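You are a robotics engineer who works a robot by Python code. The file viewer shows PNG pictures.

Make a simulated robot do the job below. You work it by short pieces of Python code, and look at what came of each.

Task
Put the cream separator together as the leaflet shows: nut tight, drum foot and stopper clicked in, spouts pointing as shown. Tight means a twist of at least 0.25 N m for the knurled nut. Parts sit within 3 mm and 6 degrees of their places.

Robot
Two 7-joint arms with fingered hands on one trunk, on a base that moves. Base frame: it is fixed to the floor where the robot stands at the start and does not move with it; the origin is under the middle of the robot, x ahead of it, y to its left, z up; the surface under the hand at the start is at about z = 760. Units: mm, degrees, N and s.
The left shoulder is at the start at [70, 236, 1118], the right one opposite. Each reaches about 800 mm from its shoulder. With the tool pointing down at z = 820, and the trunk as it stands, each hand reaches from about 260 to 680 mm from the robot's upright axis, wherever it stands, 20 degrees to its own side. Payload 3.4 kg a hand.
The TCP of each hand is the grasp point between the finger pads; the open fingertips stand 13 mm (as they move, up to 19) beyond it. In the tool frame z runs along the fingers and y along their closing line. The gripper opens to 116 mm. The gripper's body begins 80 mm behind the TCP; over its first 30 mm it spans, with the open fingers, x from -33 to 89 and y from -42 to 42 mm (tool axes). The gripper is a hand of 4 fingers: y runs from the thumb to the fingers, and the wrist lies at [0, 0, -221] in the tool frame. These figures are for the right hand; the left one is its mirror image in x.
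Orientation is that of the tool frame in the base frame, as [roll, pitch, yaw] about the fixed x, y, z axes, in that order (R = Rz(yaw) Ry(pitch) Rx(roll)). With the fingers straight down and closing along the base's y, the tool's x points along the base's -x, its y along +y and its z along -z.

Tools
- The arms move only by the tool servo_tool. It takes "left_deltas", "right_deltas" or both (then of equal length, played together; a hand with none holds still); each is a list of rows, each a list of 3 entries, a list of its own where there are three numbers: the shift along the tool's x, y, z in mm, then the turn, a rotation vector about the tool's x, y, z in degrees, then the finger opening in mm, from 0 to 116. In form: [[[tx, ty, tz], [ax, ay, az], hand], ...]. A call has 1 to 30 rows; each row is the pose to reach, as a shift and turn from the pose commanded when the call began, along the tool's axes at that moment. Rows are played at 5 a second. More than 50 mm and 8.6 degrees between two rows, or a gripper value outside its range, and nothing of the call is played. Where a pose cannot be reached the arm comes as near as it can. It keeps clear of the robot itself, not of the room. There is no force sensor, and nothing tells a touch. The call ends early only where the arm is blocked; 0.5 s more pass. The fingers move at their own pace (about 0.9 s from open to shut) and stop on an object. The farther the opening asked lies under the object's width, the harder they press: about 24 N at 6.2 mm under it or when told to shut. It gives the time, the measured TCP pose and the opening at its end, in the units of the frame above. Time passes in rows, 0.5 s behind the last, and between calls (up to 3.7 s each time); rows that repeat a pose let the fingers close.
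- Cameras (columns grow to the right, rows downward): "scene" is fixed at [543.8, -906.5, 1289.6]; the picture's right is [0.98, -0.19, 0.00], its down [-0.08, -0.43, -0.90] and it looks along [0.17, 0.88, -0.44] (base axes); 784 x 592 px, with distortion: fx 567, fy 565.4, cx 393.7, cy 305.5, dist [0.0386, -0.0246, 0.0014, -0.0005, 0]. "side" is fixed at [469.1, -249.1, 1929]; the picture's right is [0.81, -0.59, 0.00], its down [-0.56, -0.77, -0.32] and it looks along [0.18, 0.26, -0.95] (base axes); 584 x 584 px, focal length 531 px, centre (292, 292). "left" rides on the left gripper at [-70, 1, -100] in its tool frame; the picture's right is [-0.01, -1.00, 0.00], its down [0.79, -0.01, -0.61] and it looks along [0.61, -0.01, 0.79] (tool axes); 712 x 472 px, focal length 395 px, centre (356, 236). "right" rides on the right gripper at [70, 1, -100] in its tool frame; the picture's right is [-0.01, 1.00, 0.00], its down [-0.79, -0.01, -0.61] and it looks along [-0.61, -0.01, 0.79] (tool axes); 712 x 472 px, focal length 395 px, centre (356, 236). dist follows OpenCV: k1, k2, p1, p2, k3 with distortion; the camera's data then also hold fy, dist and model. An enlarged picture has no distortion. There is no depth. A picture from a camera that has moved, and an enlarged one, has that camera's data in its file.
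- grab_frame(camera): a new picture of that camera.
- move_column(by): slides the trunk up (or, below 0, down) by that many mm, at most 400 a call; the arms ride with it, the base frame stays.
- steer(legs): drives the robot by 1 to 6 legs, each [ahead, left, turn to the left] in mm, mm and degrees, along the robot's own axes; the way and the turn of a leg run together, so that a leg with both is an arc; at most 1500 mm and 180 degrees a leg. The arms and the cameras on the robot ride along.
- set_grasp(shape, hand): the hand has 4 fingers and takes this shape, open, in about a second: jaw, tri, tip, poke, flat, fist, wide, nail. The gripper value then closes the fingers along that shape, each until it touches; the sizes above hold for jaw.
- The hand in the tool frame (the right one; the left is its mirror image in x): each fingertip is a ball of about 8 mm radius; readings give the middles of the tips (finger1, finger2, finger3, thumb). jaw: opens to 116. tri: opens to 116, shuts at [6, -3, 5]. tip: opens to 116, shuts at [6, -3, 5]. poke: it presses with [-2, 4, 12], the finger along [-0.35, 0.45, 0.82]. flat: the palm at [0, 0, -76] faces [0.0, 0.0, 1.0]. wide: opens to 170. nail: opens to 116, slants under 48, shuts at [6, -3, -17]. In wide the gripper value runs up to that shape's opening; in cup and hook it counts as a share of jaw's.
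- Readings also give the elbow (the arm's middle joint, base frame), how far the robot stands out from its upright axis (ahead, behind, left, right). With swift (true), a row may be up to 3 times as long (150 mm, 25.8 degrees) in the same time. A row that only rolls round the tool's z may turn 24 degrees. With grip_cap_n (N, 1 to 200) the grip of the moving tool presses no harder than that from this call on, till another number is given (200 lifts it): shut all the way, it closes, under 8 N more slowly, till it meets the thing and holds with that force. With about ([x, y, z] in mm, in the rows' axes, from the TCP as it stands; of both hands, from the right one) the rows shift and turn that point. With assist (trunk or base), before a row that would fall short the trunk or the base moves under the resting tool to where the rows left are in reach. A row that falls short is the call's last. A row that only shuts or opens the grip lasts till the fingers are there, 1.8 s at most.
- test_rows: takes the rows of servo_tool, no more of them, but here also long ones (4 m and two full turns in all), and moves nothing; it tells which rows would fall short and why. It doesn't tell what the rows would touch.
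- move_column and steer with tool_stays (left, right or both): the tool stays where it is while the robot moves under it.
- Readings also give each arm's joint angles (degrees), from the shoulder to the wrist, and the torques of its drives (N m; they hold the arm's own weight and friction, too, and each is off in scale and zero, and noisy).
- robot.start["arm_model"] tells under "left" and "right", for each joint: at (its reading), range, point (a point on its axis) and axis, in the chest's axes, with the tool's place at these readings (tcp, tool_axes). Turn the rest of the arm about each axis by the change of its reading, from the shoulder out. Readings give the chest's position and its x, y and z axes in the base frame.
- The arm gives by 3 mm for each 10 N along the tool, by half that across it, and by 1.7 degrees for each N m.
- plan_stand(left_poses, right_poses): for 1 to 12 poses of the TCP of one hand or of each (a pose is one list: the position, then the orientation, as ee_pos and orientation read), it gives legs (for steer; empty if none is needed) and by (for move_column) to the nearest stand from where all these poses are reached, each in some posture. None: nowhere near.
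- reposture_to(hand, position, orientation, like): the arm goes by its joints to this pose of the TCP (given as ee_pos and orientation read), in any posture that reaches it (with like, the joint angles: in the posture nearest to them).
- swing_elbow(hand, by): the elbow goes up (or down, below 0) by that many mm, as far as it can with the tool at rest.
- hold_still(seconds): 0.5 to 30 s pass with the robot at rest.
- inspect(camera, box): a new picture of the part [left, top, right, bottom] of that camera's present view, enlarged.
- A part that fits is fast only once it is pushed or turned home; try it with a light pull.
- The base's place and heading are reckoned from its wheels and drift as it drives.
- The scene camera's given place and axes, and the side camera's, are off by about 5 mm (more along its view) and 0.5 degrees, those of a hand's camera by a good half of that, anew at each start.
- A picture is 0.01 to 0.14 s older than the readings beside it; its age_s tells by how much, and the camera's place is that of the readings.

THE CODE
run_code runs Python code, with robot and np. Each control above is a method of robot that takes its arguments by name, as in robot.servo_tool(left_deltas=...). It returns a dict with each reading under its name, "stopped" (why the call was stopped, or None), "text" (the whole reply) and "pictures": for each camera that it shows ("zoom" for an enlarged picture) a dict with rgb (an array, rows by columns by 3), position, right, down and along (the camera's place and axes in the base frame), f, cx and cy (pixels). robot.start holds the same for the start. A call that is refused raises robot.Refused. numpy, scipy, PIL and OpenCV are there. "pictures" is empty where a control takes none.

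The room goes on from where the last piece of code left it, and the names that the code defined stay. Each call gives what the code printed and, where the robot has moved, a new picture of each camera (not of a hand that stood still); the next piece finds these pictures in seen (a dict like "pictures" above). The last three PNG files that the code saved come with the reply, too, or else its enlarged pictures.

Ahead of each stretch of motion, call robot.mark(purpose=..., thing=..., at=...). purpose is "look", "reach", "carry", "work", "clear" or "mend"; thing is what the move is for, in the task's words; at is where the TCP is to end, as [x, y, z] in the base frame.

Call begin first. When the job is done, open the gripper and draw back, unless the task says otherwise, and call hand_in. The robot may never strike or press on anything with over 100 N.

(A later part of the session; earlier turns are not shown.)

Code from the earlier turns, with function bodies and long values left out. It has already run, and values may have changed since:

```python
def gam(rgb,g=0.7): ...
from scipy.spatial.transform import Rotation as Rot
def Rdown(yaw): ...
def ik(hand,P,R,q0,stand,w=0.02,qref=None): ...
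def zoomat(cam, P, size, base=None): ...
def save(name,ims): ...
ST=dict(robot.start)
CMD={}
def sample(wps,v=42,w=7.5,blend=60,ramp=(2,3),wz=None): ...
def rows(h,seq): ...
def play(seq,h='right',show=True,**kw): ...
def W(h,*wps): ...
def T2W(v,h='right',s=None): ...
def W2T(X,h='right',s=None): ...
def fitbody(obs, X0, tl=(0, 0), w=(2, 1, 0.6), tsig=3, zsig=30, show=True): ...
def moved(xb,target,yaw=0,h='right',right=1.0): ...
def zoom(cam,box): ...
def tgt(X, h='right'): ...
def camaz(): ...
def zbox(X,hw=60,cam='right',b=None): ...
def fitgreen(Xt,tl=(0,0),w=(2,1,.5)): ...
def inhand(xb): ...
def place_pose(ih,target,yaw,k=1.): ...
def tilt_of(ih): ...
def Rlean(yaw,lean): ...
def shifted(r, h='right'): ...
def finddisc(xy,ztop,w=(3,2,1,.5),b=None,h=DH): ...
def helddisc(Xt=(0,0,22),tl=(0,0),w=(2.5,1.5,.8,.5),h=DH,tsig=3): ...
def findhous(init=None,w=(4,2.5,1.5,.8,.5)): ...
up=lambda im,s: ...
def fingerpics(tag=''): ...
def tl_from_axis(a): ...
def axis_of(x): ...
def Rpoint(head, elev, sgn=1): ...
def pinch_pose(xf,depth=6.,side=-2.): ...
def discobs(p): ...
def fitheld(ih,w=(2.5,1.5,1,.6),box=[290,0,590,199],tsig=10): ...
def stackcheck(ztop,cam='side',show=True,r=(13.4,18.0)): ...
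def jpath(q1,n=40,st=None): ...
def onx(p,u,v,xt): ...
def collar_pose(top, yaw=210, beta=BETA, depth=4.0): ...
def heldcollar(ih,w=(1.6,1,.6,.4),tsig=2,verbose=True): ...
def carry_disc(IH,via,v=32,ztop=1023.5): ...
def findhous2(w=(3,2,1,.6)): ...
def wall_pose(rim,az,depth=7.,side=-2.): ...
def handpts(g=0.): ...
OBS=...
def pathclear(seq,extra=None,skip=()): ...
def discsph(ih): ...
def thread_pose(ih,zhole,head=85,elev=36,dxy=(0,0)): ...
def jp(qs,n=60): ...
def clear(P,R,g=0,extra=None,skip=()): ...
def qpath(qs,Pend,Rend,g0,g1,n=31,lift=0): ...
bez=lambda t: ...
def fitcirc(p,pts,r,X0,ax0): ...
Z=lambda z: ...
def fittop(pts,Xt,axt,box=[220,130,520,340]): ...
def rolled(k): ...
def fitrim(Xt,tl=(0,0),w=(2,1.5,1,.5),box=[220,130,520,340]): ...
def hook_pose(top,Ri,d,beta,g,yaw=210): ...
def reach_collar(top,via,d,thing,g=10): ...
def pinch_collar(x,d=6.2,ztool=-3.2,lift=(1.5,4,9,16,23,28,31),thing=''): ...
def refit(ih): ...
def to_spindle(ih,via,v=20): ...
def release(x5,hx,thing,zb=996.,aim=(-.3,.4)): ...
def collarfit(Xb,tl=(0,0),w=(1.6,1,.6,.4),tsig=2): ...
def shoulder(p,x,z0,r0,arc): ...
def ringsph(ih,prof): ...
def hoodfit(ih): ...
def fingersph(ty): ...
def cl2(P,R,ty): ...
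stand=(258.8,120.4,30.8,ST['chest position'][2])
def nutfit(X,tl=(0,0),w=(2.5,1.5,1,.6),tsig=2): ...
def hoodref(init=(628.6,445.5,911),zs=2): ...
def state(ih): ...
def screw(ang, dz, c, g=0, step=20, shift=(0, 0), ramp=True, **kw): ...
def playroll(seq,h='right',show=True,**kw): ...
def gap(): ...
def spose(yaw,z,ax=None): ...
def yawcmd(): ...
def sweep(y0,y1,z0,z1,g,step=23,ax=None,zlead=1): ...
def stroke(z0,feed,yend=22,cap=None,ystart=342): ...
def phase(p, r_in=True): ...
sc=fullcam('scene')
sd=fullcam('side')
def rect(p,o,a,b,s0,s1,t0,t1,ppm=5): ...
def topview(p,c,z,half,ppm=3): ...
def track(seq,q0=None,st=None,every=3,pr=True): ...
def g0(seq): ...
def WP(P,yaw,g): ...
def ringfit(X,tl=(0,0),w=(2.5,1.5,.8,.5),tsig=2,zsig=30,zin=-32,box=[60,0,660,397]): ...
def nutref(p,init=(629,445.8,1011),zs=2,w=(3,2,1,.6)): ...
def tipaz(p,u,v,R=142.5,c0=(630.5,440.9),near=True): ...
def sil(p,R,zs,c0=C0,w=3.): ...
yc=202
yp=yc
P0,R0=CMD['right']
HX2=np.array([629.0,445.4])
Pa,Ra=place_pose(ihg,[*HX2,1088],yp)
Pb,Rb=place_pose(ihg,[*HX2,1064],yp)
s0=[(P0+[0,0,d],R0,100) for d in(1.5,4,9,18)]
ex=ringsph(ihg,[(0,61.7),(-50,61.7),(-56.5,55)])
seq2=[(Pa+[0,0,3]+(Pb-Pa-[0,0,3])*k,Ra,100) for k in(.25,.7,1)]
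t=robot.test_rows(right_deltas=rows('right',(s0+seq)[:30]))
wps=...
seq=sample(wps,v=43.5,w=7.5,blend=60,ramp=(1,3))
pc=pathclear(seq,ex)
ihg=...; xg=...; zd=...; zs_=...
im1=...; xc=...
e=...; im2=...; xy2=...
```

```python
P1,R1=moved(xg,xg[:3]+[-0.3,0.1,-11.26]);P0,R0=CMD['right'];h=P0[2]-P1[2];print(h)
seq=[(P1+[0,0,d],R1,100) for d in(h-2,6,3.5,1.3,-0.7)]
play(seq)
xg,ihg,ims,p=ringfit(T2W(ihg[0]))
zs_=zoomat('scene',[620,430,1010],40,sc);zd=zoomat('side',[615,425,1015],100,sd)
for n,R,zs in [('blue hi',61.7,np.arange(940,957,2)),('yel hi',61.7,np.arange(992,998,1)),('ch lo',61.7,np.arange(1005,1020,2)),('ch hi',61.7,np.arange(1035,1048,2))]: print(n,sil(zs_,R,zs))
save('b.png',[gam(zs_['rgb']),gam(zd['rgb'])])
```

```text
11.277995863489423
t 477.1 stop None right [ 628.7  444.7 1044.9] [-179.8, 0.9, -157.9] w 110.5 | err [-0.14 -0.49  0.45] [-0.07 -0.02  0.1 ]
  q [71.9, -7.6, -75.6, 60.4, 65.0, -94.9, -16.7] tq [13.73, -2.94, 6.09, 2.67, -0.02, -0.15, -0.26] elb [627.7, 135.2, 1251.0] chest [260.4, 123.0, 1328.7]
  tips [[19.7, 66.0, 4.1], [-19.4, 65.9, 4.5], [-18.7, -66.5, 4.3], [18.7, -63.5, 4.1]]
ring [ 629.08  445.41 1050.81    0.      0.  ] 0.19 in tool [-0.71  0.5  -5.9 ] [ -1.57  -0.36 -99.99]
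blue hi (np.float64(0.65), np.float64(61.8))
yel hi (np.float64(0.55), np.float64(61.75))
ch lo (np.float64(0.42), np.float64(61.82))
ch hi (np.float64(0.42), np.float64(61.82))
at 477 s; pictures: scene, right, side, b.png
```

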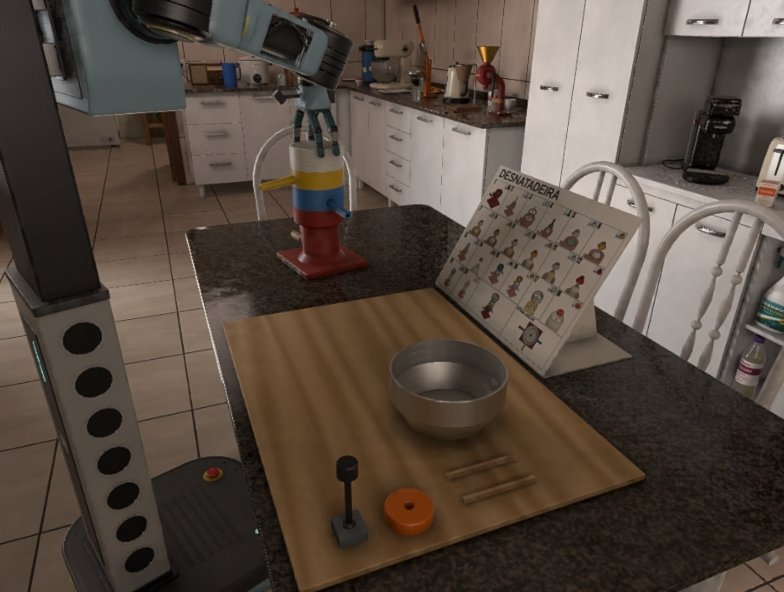

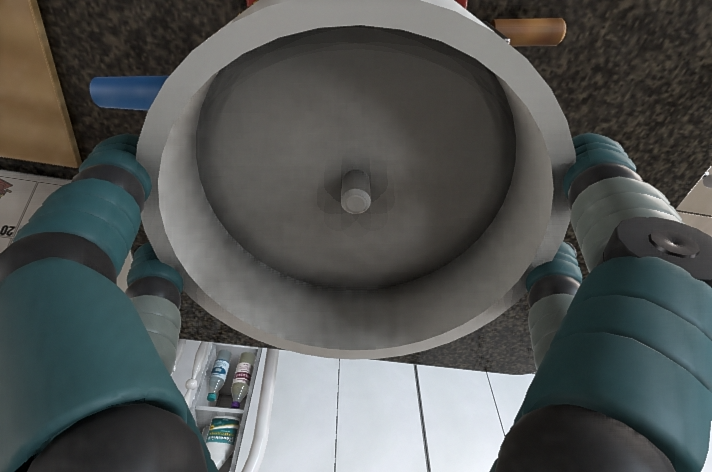

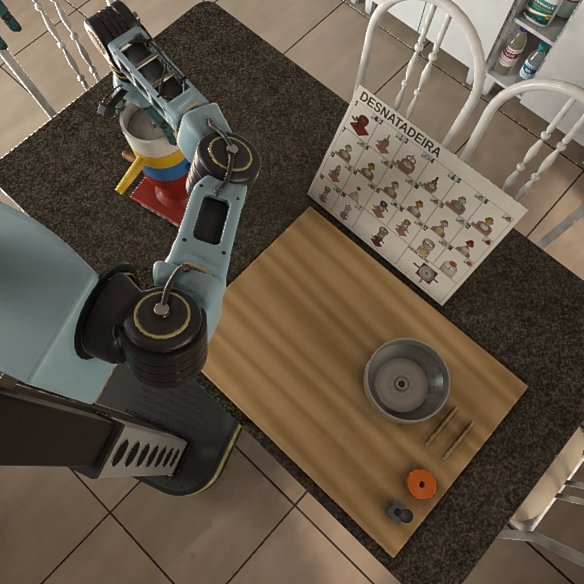

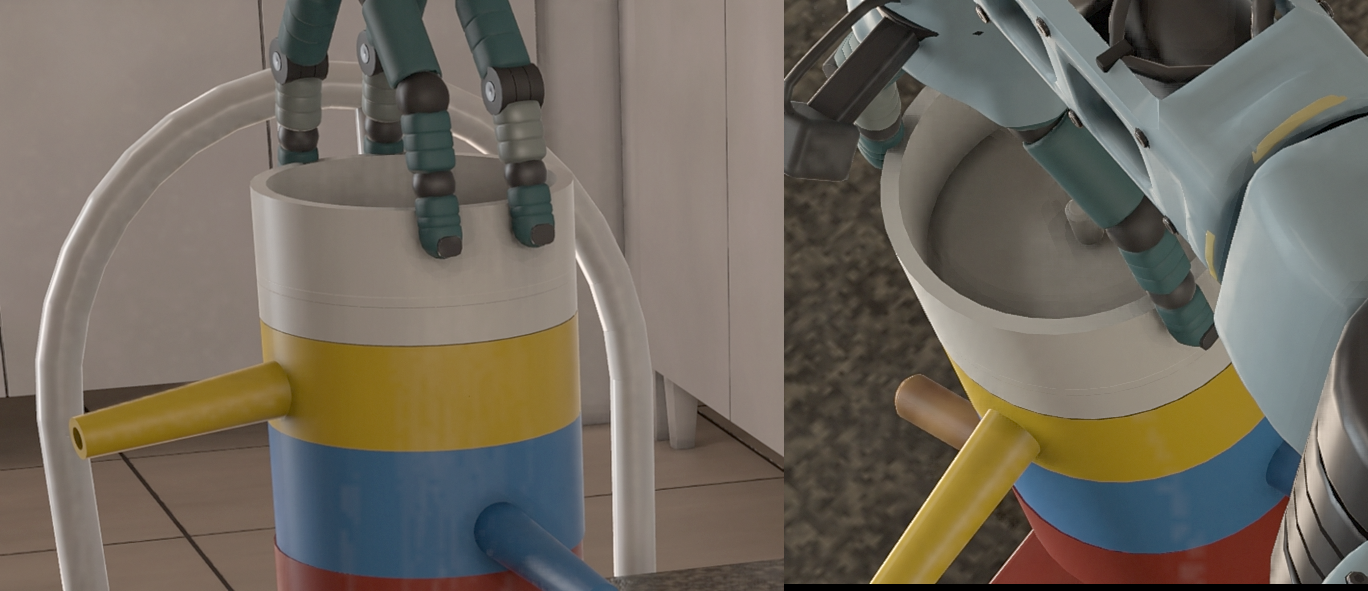

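```python
b1=zoomat('side',[758.5,-248,810],60,sd);b2=zoomat('scene',[758.5,-248,815],85,sc)
save('a.png',[up(gam(b1['rgb']),2)]);save('b.png',up(gam(b2['rgb']),2))
s1=zoomat('side',[620,-435,810],60,sd);s2=zoomat('scene',[620,-435,820],65,sc)
save('c.png',[gam(s1['rgb']),gam(s2['rgb'])])
```

```text
at 477 s; pictures: a.png, b.png, c.png
```

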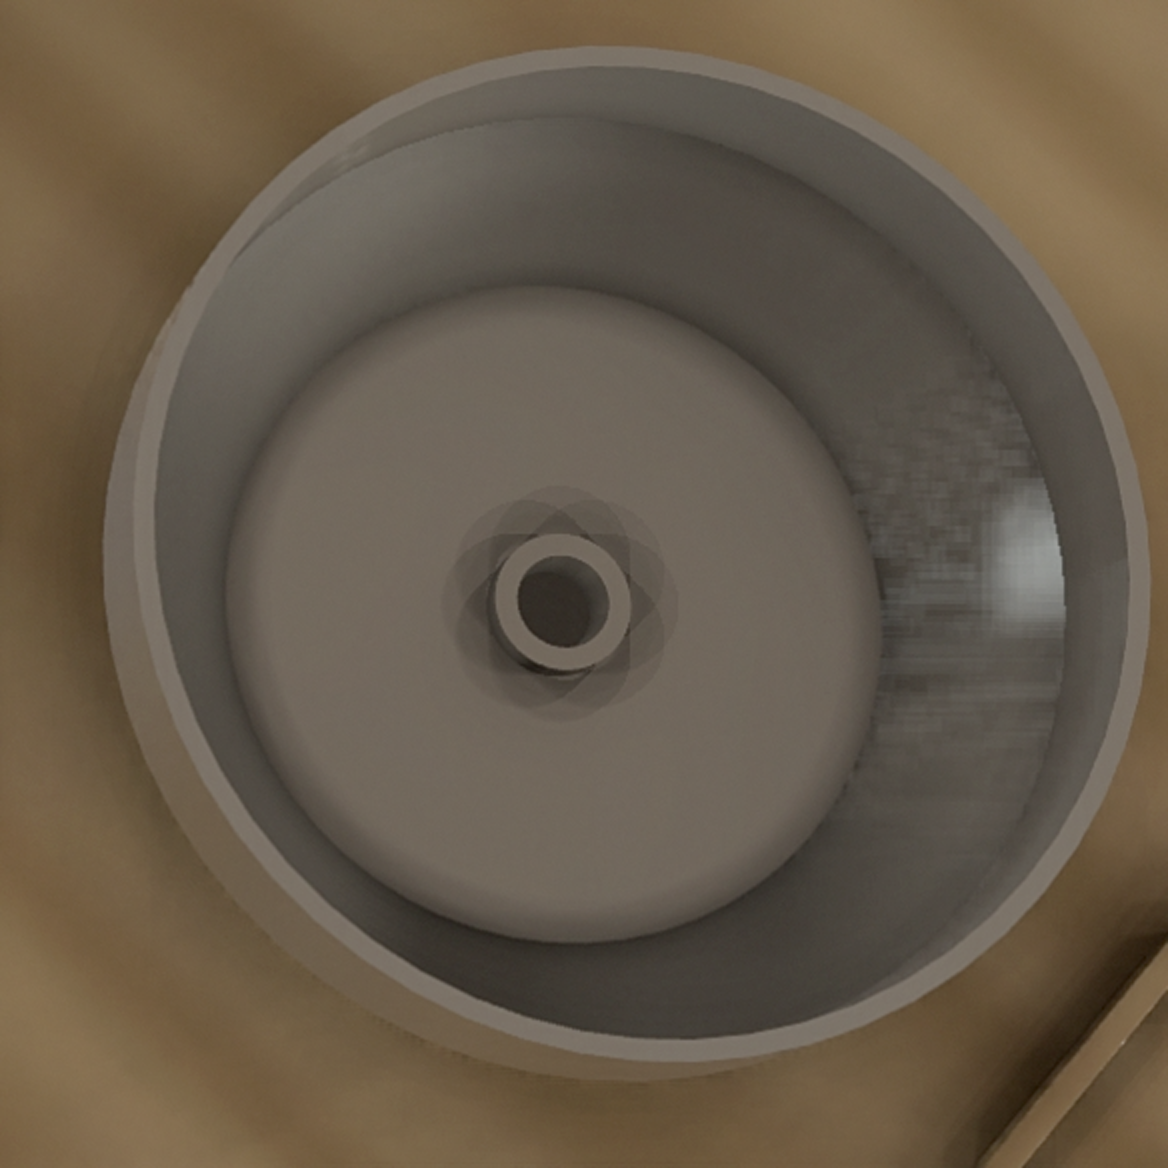

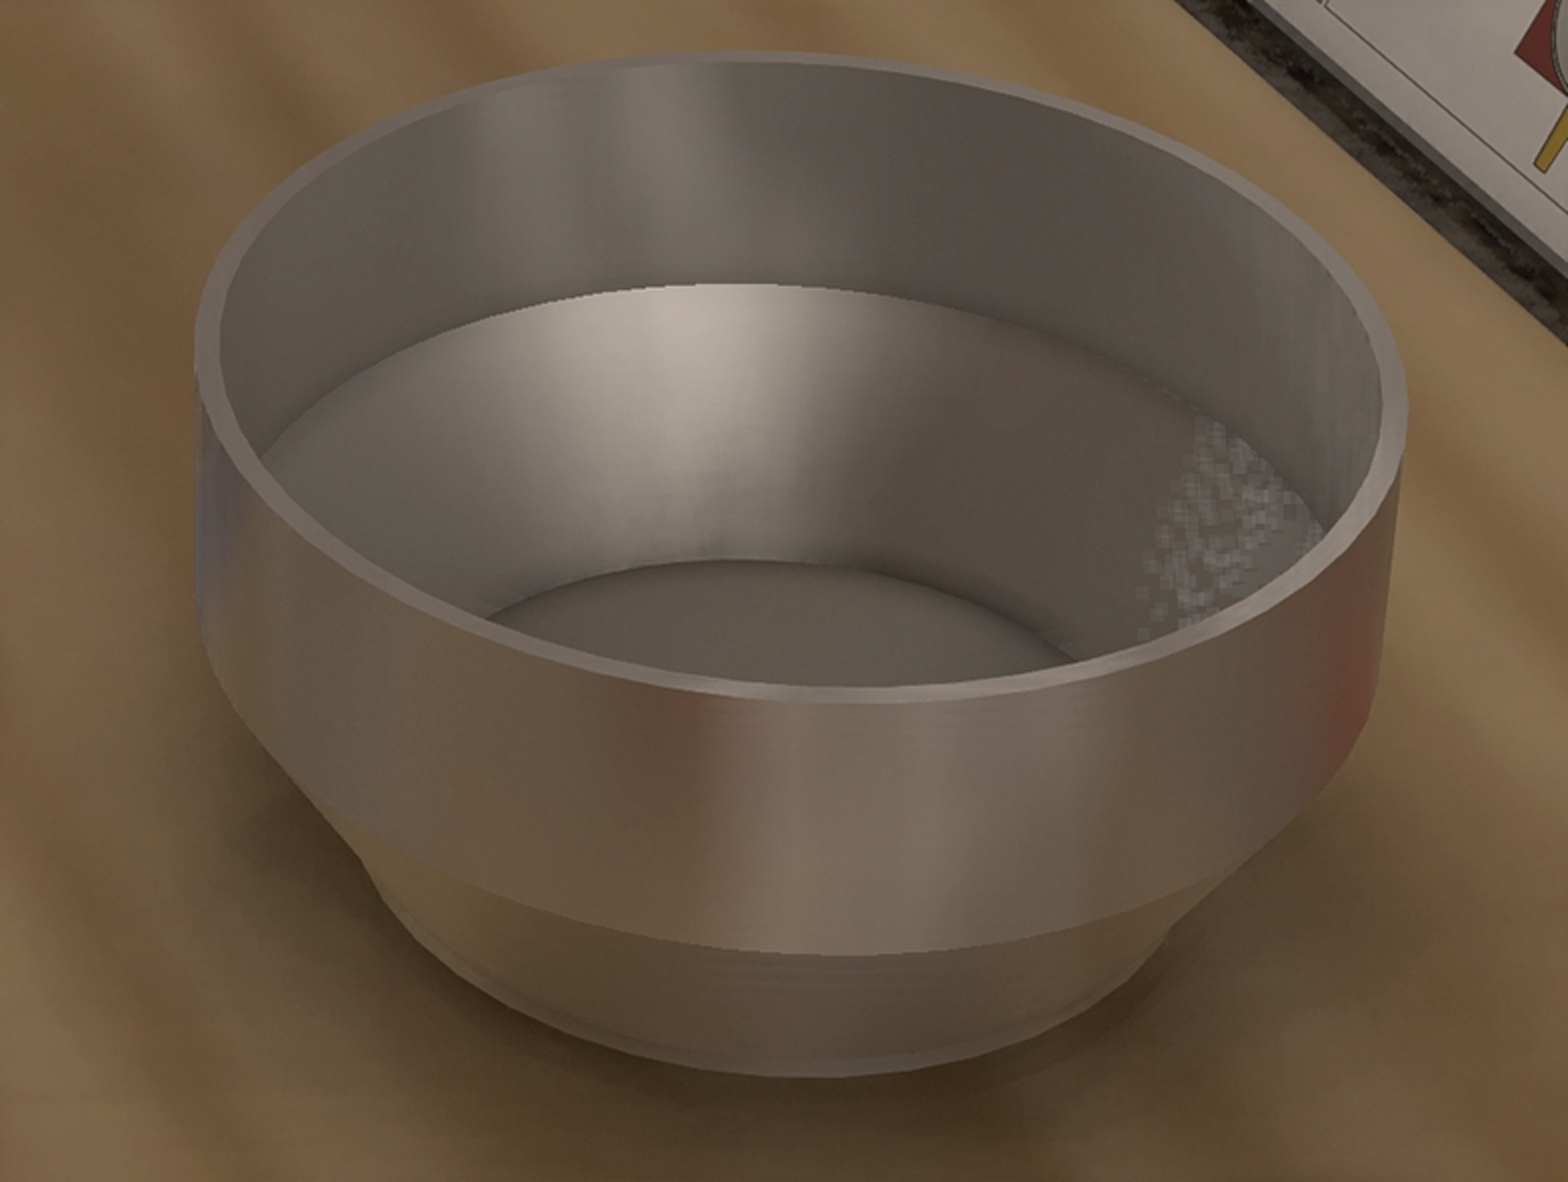

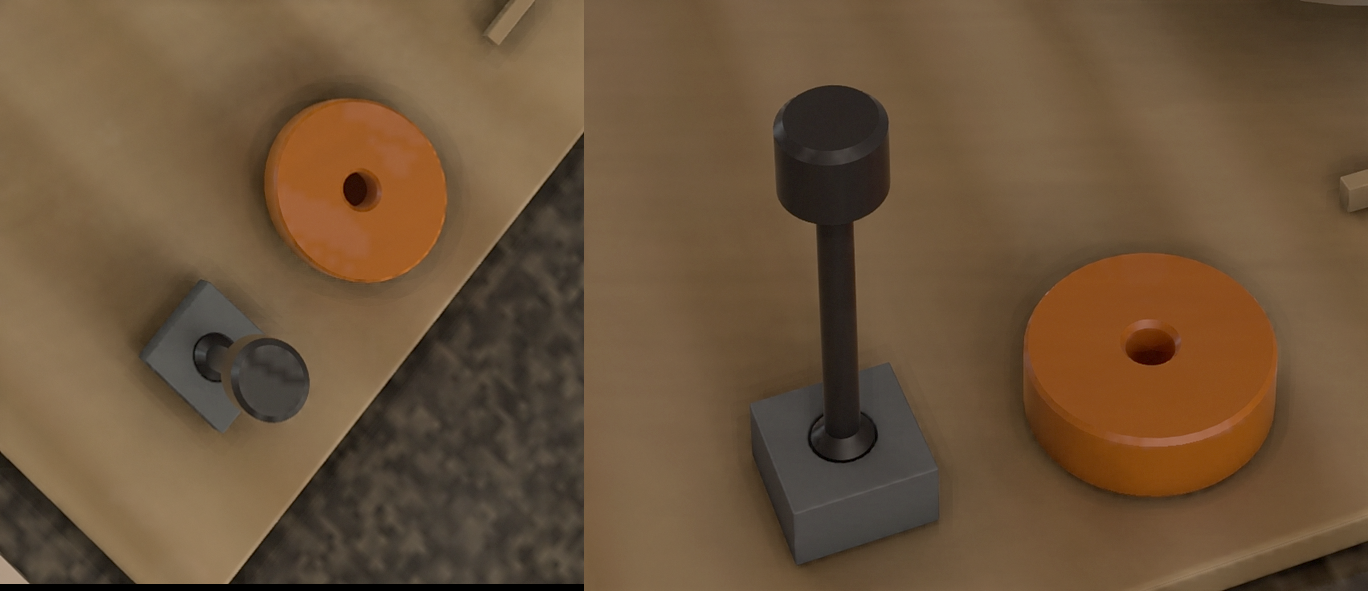

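```python
OBS['hous']=(629.1,445.4,62,1052)
FL=np.array([668.5,-421.8]);ZF=790.5;yf=18
OBS['stop']=(598.5,-434,12,877);OBS['holder']=(598.5,-434,22,790)
P0,R0=CMD['right']
sA=[(P0,R0,124),(P0+[0,0,1],R0,140)]+[(P0+[0,0,d],R0,140) for d in(14,30)]
wps=[sA[-1],WP(P0+[6,-20,46],196,140),WP([710,200,1040],140,110),WP([735,-100,950],85,70),WP([700,-340,915],35,60),WP([*FL,ZF+75],yf,60),WP([*FL,ZF+40],yf,60)]
seq1=sample(wps,v=46,w=8,blend=60,ramp=(1,3))
print(len(seq1),pathclear(sA+seq1));q=track(sA+seq1)
print(clear(np.r_[FL,ZF-1],Rdown(yf),60))
t=robot.test_rows(right_deltas=rows('right',(sA+seq1)[-30:]));print(t['text'][:300])
```

```text
26 {'hous': (1.4, 0), 'bowl': (37.9, 25), 'stop': (37.5, 29), 'float': (26.7, 29)}
0 [ 629.  445. 1044.] [ 72.  -8. -76.  59.  65. -94. -18.] 0.0 [ 623.  140. 1254.]
3 [ 629.  445. 1074.] [ 74.  -8. -74.  60.  66. -97. -17.] 0.0 [ 626.  141. 1267.]
6 [ 653.  371. 1078.] [  69.    9.  -70.   82.   67. -103.    6.] 0.0 [ 669.   71. 1243.]
9 [ 685.  274. 1057.] [  61.   28.  -65.  101.   66. -104.   27.] 0.0 [ 687.  -24. 1217.]
12 [ 712.  171. 1031.] [ 50.  49. -59. 115.  67. -99.  43.] 0.0 [ 674. -130. 1216.]
15 [723.  40. 992.] [ 37.  78. -57. 124.  71. -80.  55.] 0.0 [ 625. -242. 1274.]
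18 [732. -91. 954.] [ 30. 100. -66. 121.  78. -55.  61.] 0.0 [ 578. -284. 1354.]
21 [ 720. -206.  935.] [ 28. 111. -79. 113.  90. -38.  63.] 0.0 [ 550. -292. 1394.]
24 [ 702. -319.  916.] [ 33. 112. -95.  97. 114. -31.  53.] 0.0 [ 536. -298. 1392.]
27 [ 672. -413.  863.] [  47.  101. -123.   73.  149.  -28.   34.] 0.0 [ 549. -300. 1339.]
29 [ 668. -422.  830.] [  62.   95. -144.   66.  161.  -27.   26.] 4.7 [ 564. -293. 1313.]
worst margin (np.float64(3.0), 5, 28) max err 4.7
{'table': np.float64(3.5), 'hous': np.float64(738.0942582656071), 'cone': np.float64(775.4090240221946), 'spin': np.float64(795.2230166176265), 'bowl': np.float64(60.11023729747217), 'stop': np.float64(20.600052266116236), 'cone2': np.float64(767.2230166176265), 'cone3': np.float64(759.2230166176265), 'bsp': np.float64(658.7137895929305), 'ysp': np.float64(728.2236097824643), 'float': np.float64(3.2156130332333888), 'holder': np.float64(27.468953983262026), 'leaflet': np.float64(328.41678184968526)}
right hand would fall short: row 28, 29, 30 (row 28: joint 7 at its end (1 is at the shoulder); short by 10.0 mm and 131.0 degrees; another posture of the arm reaches the last pose; with assist the robot looks for a place from which the rows are in reach)
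right fingertips at the last pose, as now be
at 477 s; pictures: scene, side
```

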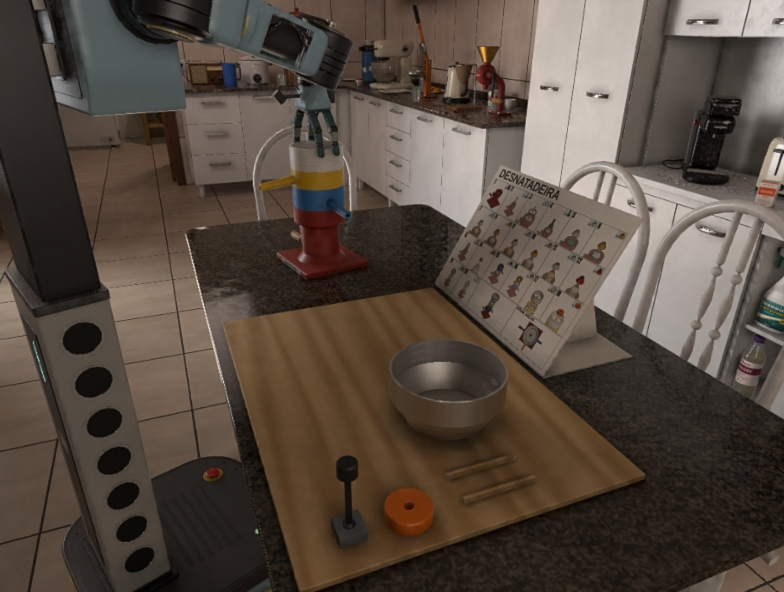

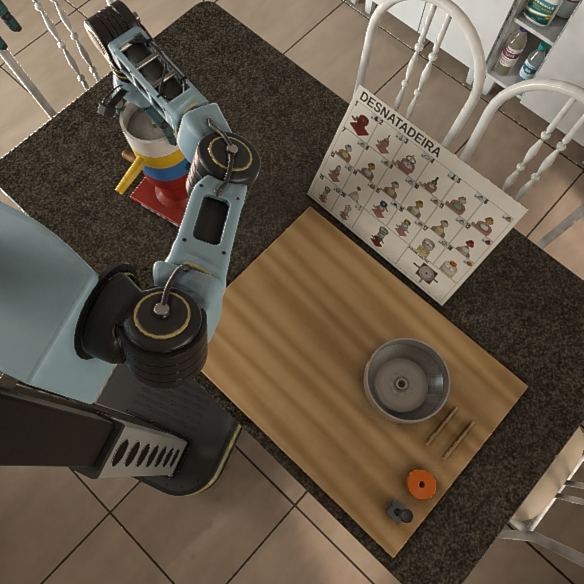

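```python
def rows(h,seq):
    P0,R0=CMD[h];out=[];pv=np.zeros(3)
    for P,R,g in seq:
        v=np.degrees(Rot.from_matrix(R0.T@R).as_rotvec());n=np.linalg.norm(v)
        if n>1e-6:
            v2=v*(n-360)/n
            if np.linalg.norm(v2-pv)<np.linalg.norm(v-pv): v=v2
        pv=v;out.append([(R0.T@(np.array(P)-P0)).tolist(),v.tolist(),float(g)])
    return out
tt=seq1+[WP([*FL,ZF-1],yf,60)]
t=robot.test_rows(right_deltas=rows('right',tt));print(t['text'][:600]);print([k for k in t if k!='pictures'])
```

```text
every row is in reach
right fingertips at the last pose, as now bent (base frame): [[708.0, -479.0, 787.0], [671.0, -491.0, 787.0], [631.0, -365.0, 787.0], [667.0, -355.0, 787.0]]
['stopped', 'text', 'every row is in reach', 'right fingertips at the last pose, as now bent (base frame)']
at 477 s; pictures: scene, side
```

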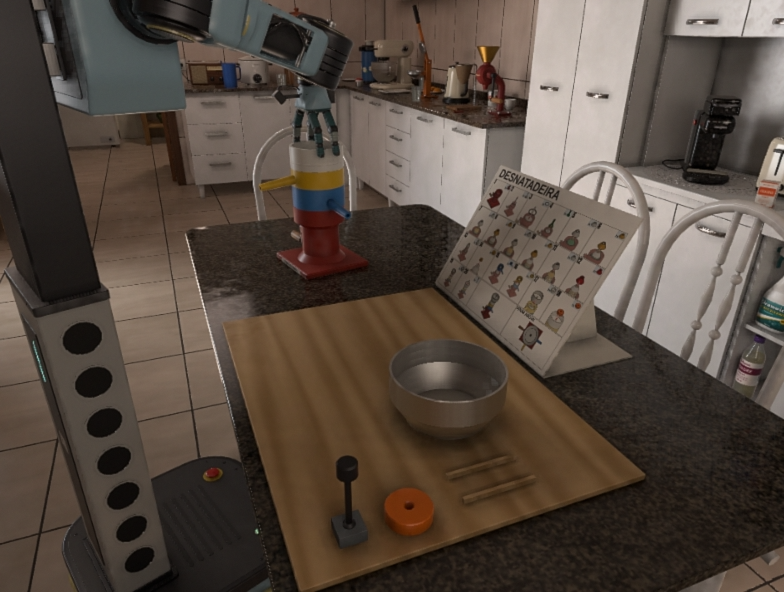

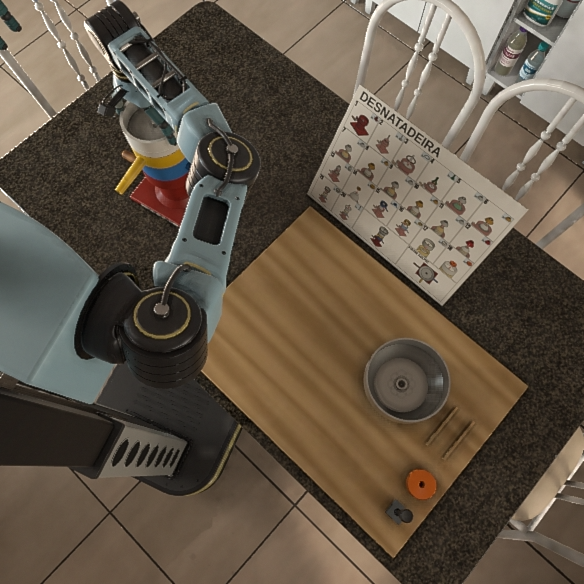

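```python
robot.mark(purpose='clear',thing='float chamber',at=(P0+[0,0,30]).tolist())
play(sA,show=False)
robot.mark(purpose='reach',thing='float',at=[*FL,ZF-1])
play(seq1)
pf=zoom('right',[250,40,460,180]);xf,e,ims=fitbody([(pf,0,6.84),(pf,0,27.5)],[*FL,ZF],w=(5,3,2,1,.6),tsig=.02,zsig=2);print('float',xf,e,W2T(xf[:3]))
zs_=zoomat('scene',[640,-430,850],85,sc)
save('a.png',[ims[0],gam(zs_['rgb'])])
```

```text
t 484.9 stop None right [ 670.5 -423.5  833.4] [-179.9, -0.2, 17.8] w 59.6 | err [ 2.  -1.7  2.9] [ 0.16 -0.16 -0.2 ]
  q [64.4, 94.4, -147.3, 64.8, 165.2, -27.9, 22.3] tq [0.31, 5.23, 1.34, -3.27, -0.02, -0.08, -0.26] elb [564.9, -291.3, 1309.4] chest [260.4, 117.2, 1330.7]
  tips [[18.7, 38.4, 5.1], [-18.9, 37.7, 4.9], [-19.1, -37.3, 5.4], [18.8, -37.8, 4.7]]
float [ 672.67 -422.55  791.57    0.     -0.  ] 0.32 [ 2.22 -0.17 41.84]
at 485 s; pictures: scene, right, side, a.png
```

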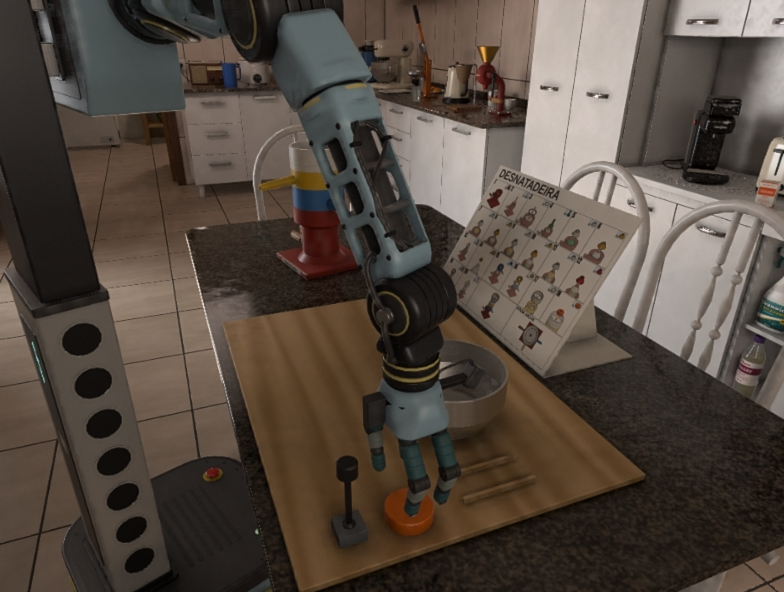

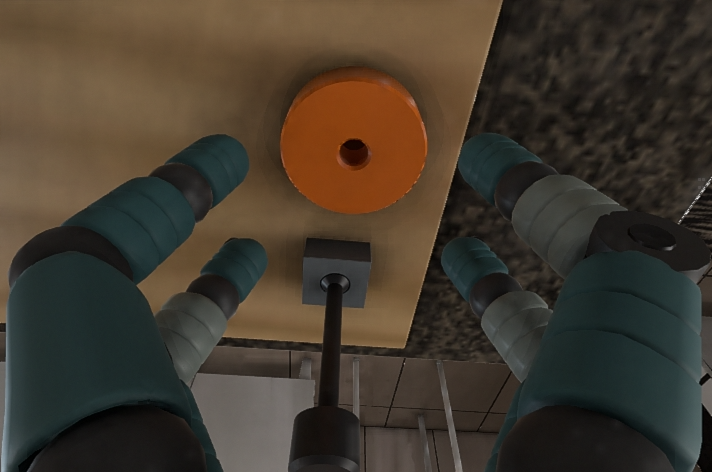

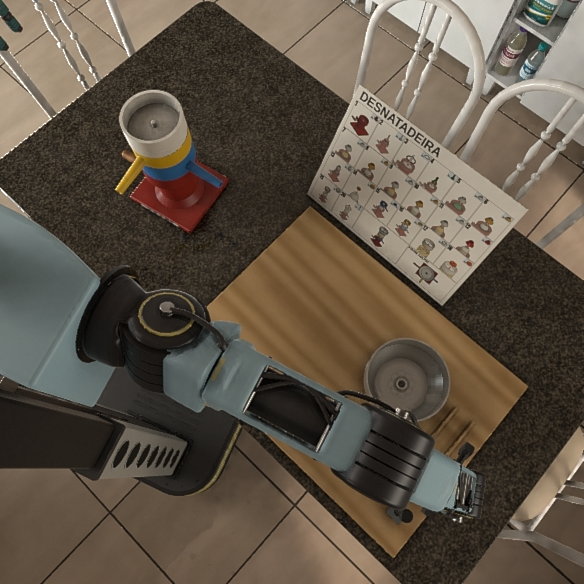

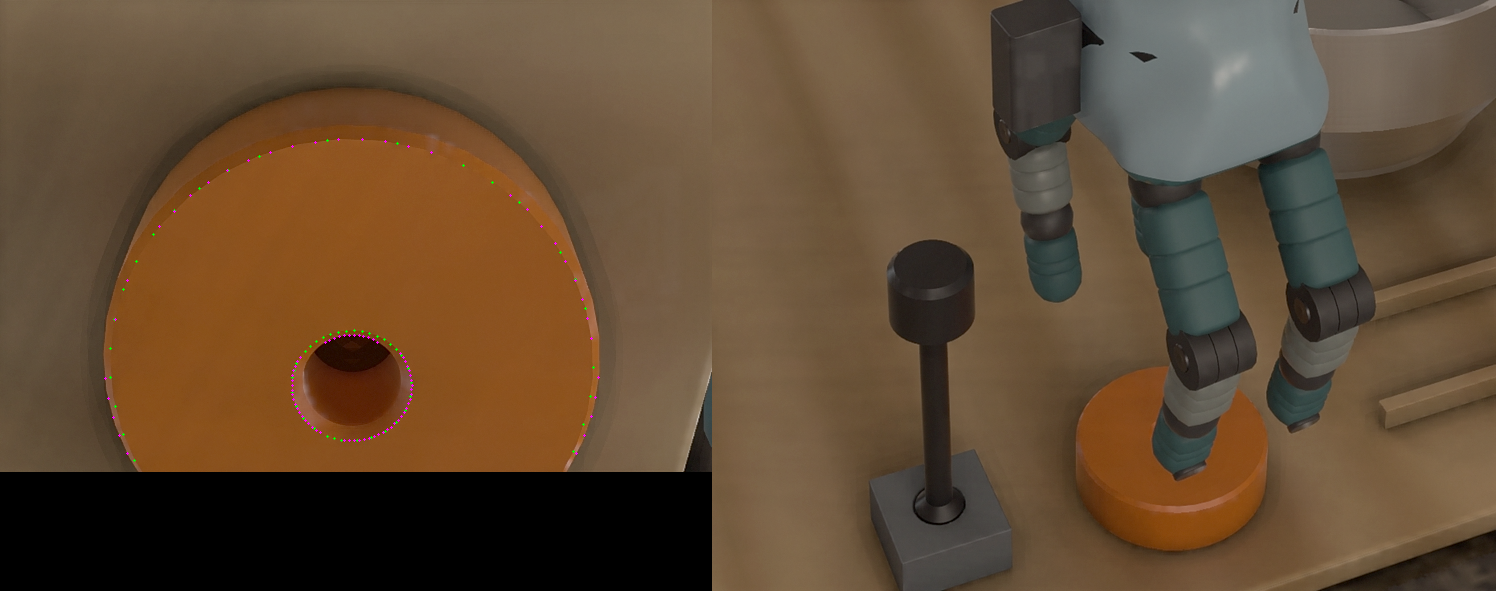

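```python
P0,R0=CMD['right'];Pg=P0+R0@(W2T(xf[:3])+[-0.6,0,1.0])
seq=sample(W('right',(Pg,None,58)),v=18,ramp=(1,2))
t=robot.test_rows(right_deltas=rows('right',seq));print(t['text'][:600])
q0=np.array(ST['right_joint angles'])
for q3 in(-143,-130,-115,-100,-85):
    qr=q0.copy();qr[2]=q3;qr[0]=q0[0]-(q3+147)*.75;qr[4]=q0[4]-(q3+147)*.8;qr[6]=q0[6]+(q3+147)*.6
    for Pq in(P0,Pg):
        q,e,el=ik('right',Pq,R0,qr,stand,qref=qr);print(np.round(q),round(e,1),np.round(el))
zs2=zoom('right',[270,225,400,472])
save('a.png',gam(zs2['rgb']))
```

```text
right hand would fall short: row 1, 2, 3, 4 (row 1: joint 3, 5 at its end (1 is at the shoulder); short by 9.0 mm and 0.0 degrees; another posture of the arm reaches the last pose; with assist the robot looks for a place from which the rows are in reach)
right fingertips at the last pose, as now bent (base frame): [[700.0, -452.0, 784.0], [664.0, -463.0, 784.0], [641.0, -391.0, 784.0], [677.0, -379.0, 784.0]]
[  62.   95. -144.   66.  161.  -27.   26.] 4.7 [ 564. -293. 1313.]
[-24.  80. -56.  52. 161. -30.  24.] 0.1 [ 561. -284. 1258.]
[  62.   95. -144.   66.  161.  -27.   26.] 4.7 [ 564. -292. 1313.]
[-24.  80. -56.  52. 161. -30.  24.] 0.1 [ 561. -284. 1258.]
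[  62.   95. -144.   66.  161.  -27.   26.] 4.7 [ 564. -292. 1313.]
[-24.  80. -56.  52. 161. -30.  24.] 0.1 [ 561. -284. 1258.]
[  62.   95. -144.   66.  161.  -27.   26.] 4.7 [ 564. -292. 1313.]
[-24.  80. -56.  52. 161. -30.  24.] 0.1 [ 561. -284. 1258.]
[  62.   95. -144.   66.  161.  -27.   26.] 4.7 [ 564. -292. 1313.]
[-25.  80. -56.  52. 161. -30.  24.] 0.0 [ 561. -284. 1258.]
at 485 s; pictures: scene, side, a.png
```

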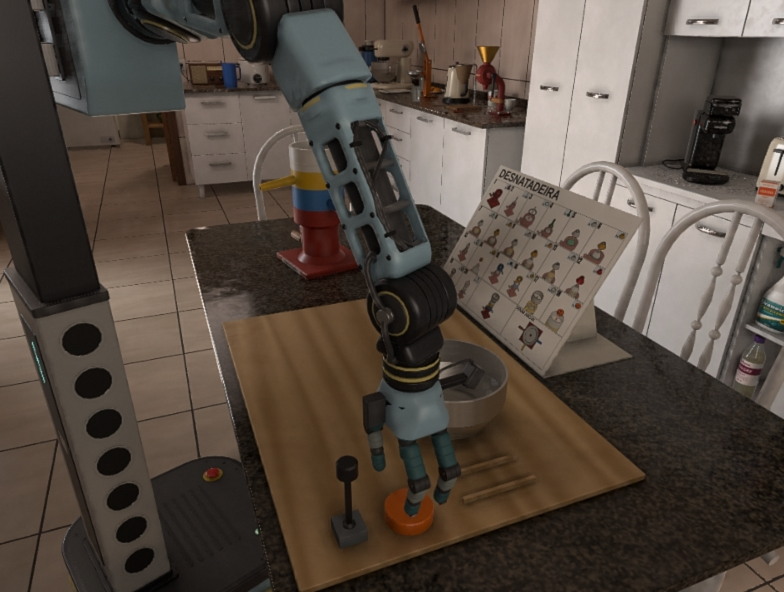

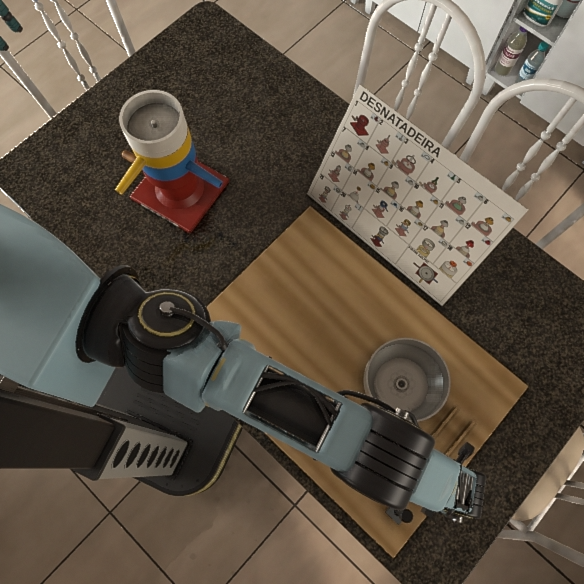

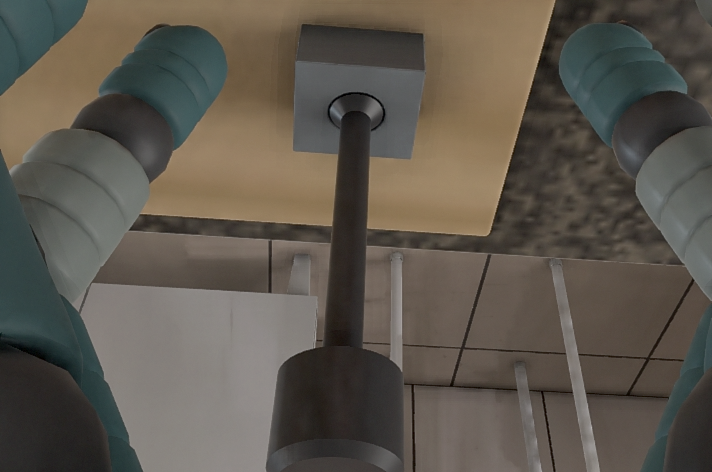

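```python
pst=zs2;pst_ST=dict(ST)
r=robot.move_column(by=-42);shifted(r)
pf=zoom('right',[210,90,500,282]);xf,e,ims=fitbody([(pf,0,6.84),(pf,0,27.5)],xf[:3],w=(4,3,2,1,.6),tsig=.02,zsig=2);print('float',xf,e,W2T(xf[:3]))
zs_=zoomat('scene',[640,-430,830],85,sc)
save('a.png',[ims[0],gam(zs_['rgb'])]);print(CMD['right'],stand)
```

```text
t 486.0 stop None right [ 669.3 -423.9  790.6] [-179.9, -0.2, 17.8] w 59.6 | err [0. 0. 0.] [0. 0. 0.]
  q [64.6, 94.8, -147.0, 65.2, 164.0, -27.7, 23.0] tq [-0.69, 4.84, 1.64, -3.37, 0.17, -0.23, -0.3] elb [562.7, -292.0, 1268.7] chest [258.6, 117.9, 1286.7]
  tips [[18.7, 38.4, 5.1], [-18.9, 37.7, 4.9], [-19.1, -37.3, 5.4], [18.8, -37.8, 4.7]]
float [ 671.89 -423.68  790.23    0.     -0.  ] 0.28 [2.53 0.58 0.37]
(array([ 669.3, -423.9,  790.6]), array([[ 0.95,  0.31,  0.  ],
       [ 0.31, -0.95,  0.  ],
       [ 0.  , -0.  , -1.  ]])) (258.8, 120.4, 30.8, 1330.2)
at 486 s; pictures: scene, right, left, side, a.png
```

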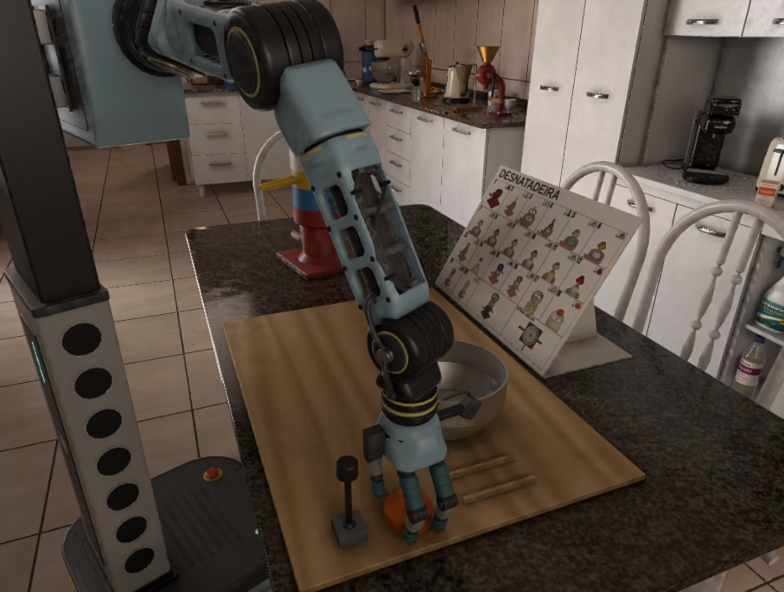

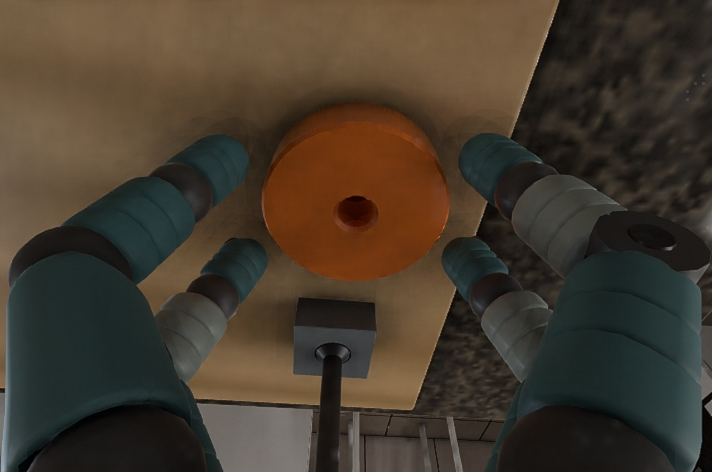

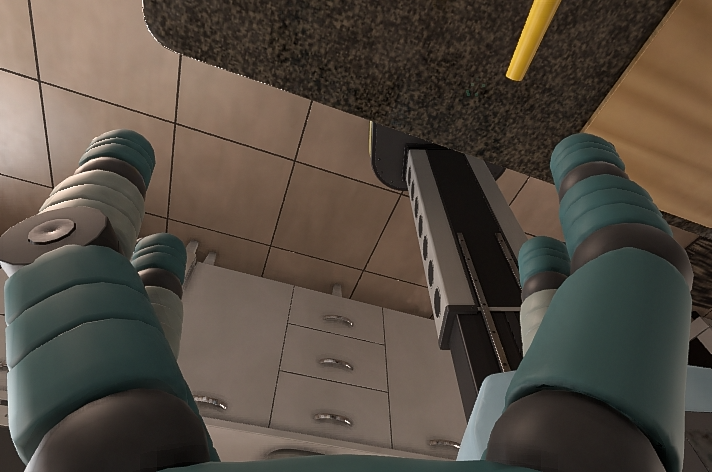

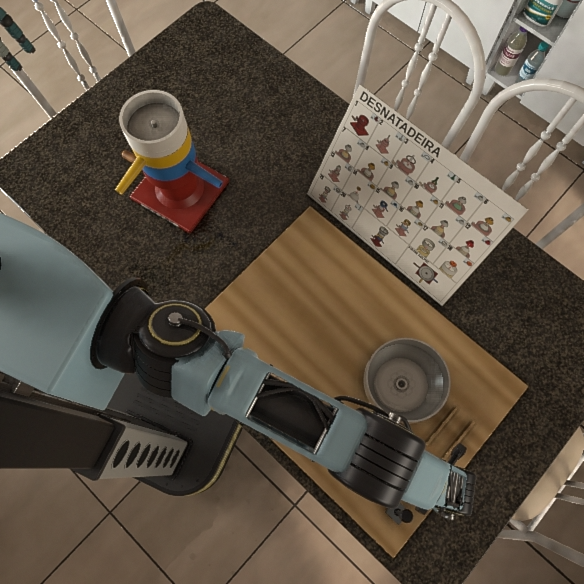

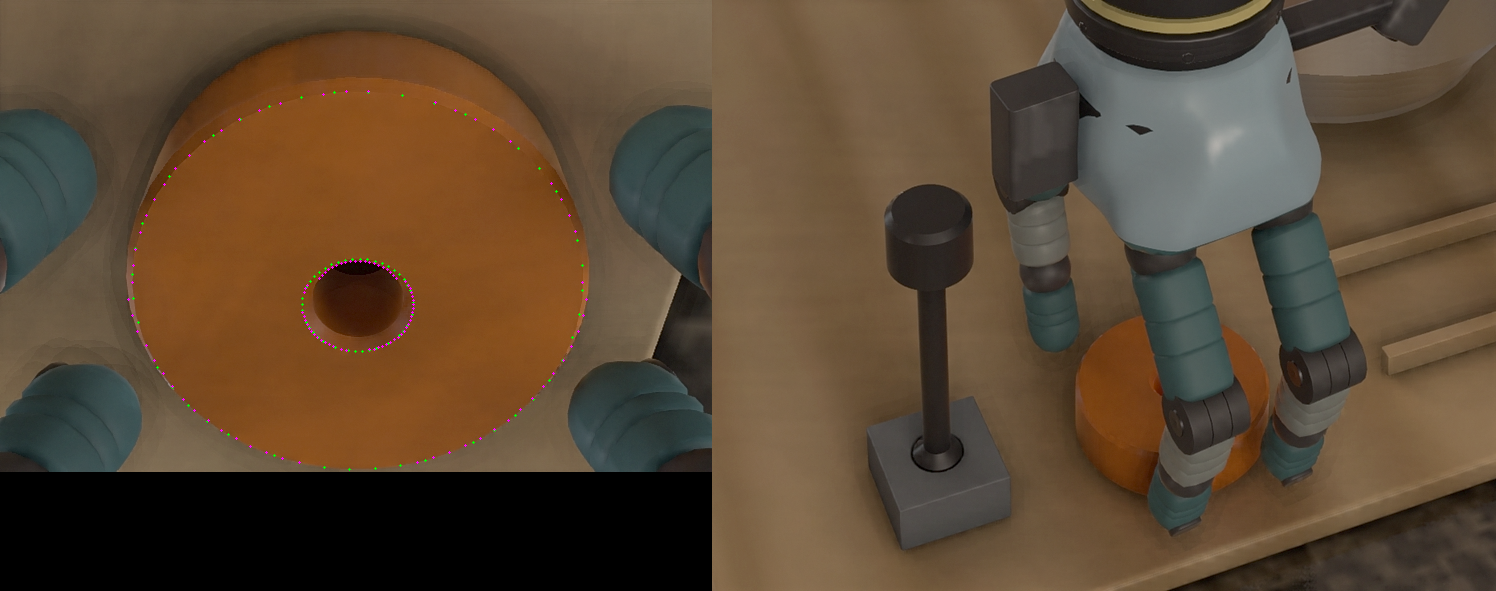

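```python
stand=(258.8,120.4,30.8,1288.2)
P0,R0=CMD['right'];Pg=P0+R0@np.array([2.0,0.6,1.5])
seq=[(Pg,R0,56)]+[(Pg,R0,25)]*4
t=robot.test_rows(right_deltas=rows('right',seq));print(t['text'][:300])
if 'every row' in t['text']:
    play(seq,grip_cap_n=12)
    pf=zoom('right',[210,100,500,292]);xf,e,ims=fitbody([(pf,0,6.84),(pf,0,27.5)],xf[:3],w=(4,3,2,1,.6),tsig=1,zsig=2);print('float',xf,e,W2T(xf[:3]))
    zs_=zoomat('scene',[640,-430,830],85,sc)
    save('a.png',[ims[0],gam(zs_['rgb'])])
```

```text
every row is in reach
right fingertips at the last pose, as now bent (base frame): [[701.0, -452.0, 784.0], [665.0, -463.0, 784.0], [641.0, -391.0, 784.0], [677.0, -379.0, 784.0]]
t 488.1 stop None right [ 671.4 -422.1  788.2] [-179.9, -0.2, 17.8] w 39.7 | err [ 0.01  1.76 -0.91] [0. 0. 0.]
  q [64.7, 94.2, -147.4, 64.9, 164.7, -27.7, 22.9] tq [-0.47, 4.63, 1.68, -2.74, 0.03, -0.11, -0.21] elb [565.2, -293.2, 1265.6] chest [258.8, 118.0, 1286.8]
  tips [[19.5, 26.1, 4.1], [-18.9, 25.5, 3.7], [-18.7, -27.2, 3.7], [19.3, -27.0, 3.1]]
float [ 672.5  -421.14  789.94    0.45   -1.52] 0.5 [ 1.35 -0.58 -1.73]
at 488 s; pictures: scene, right, side, a.png
```

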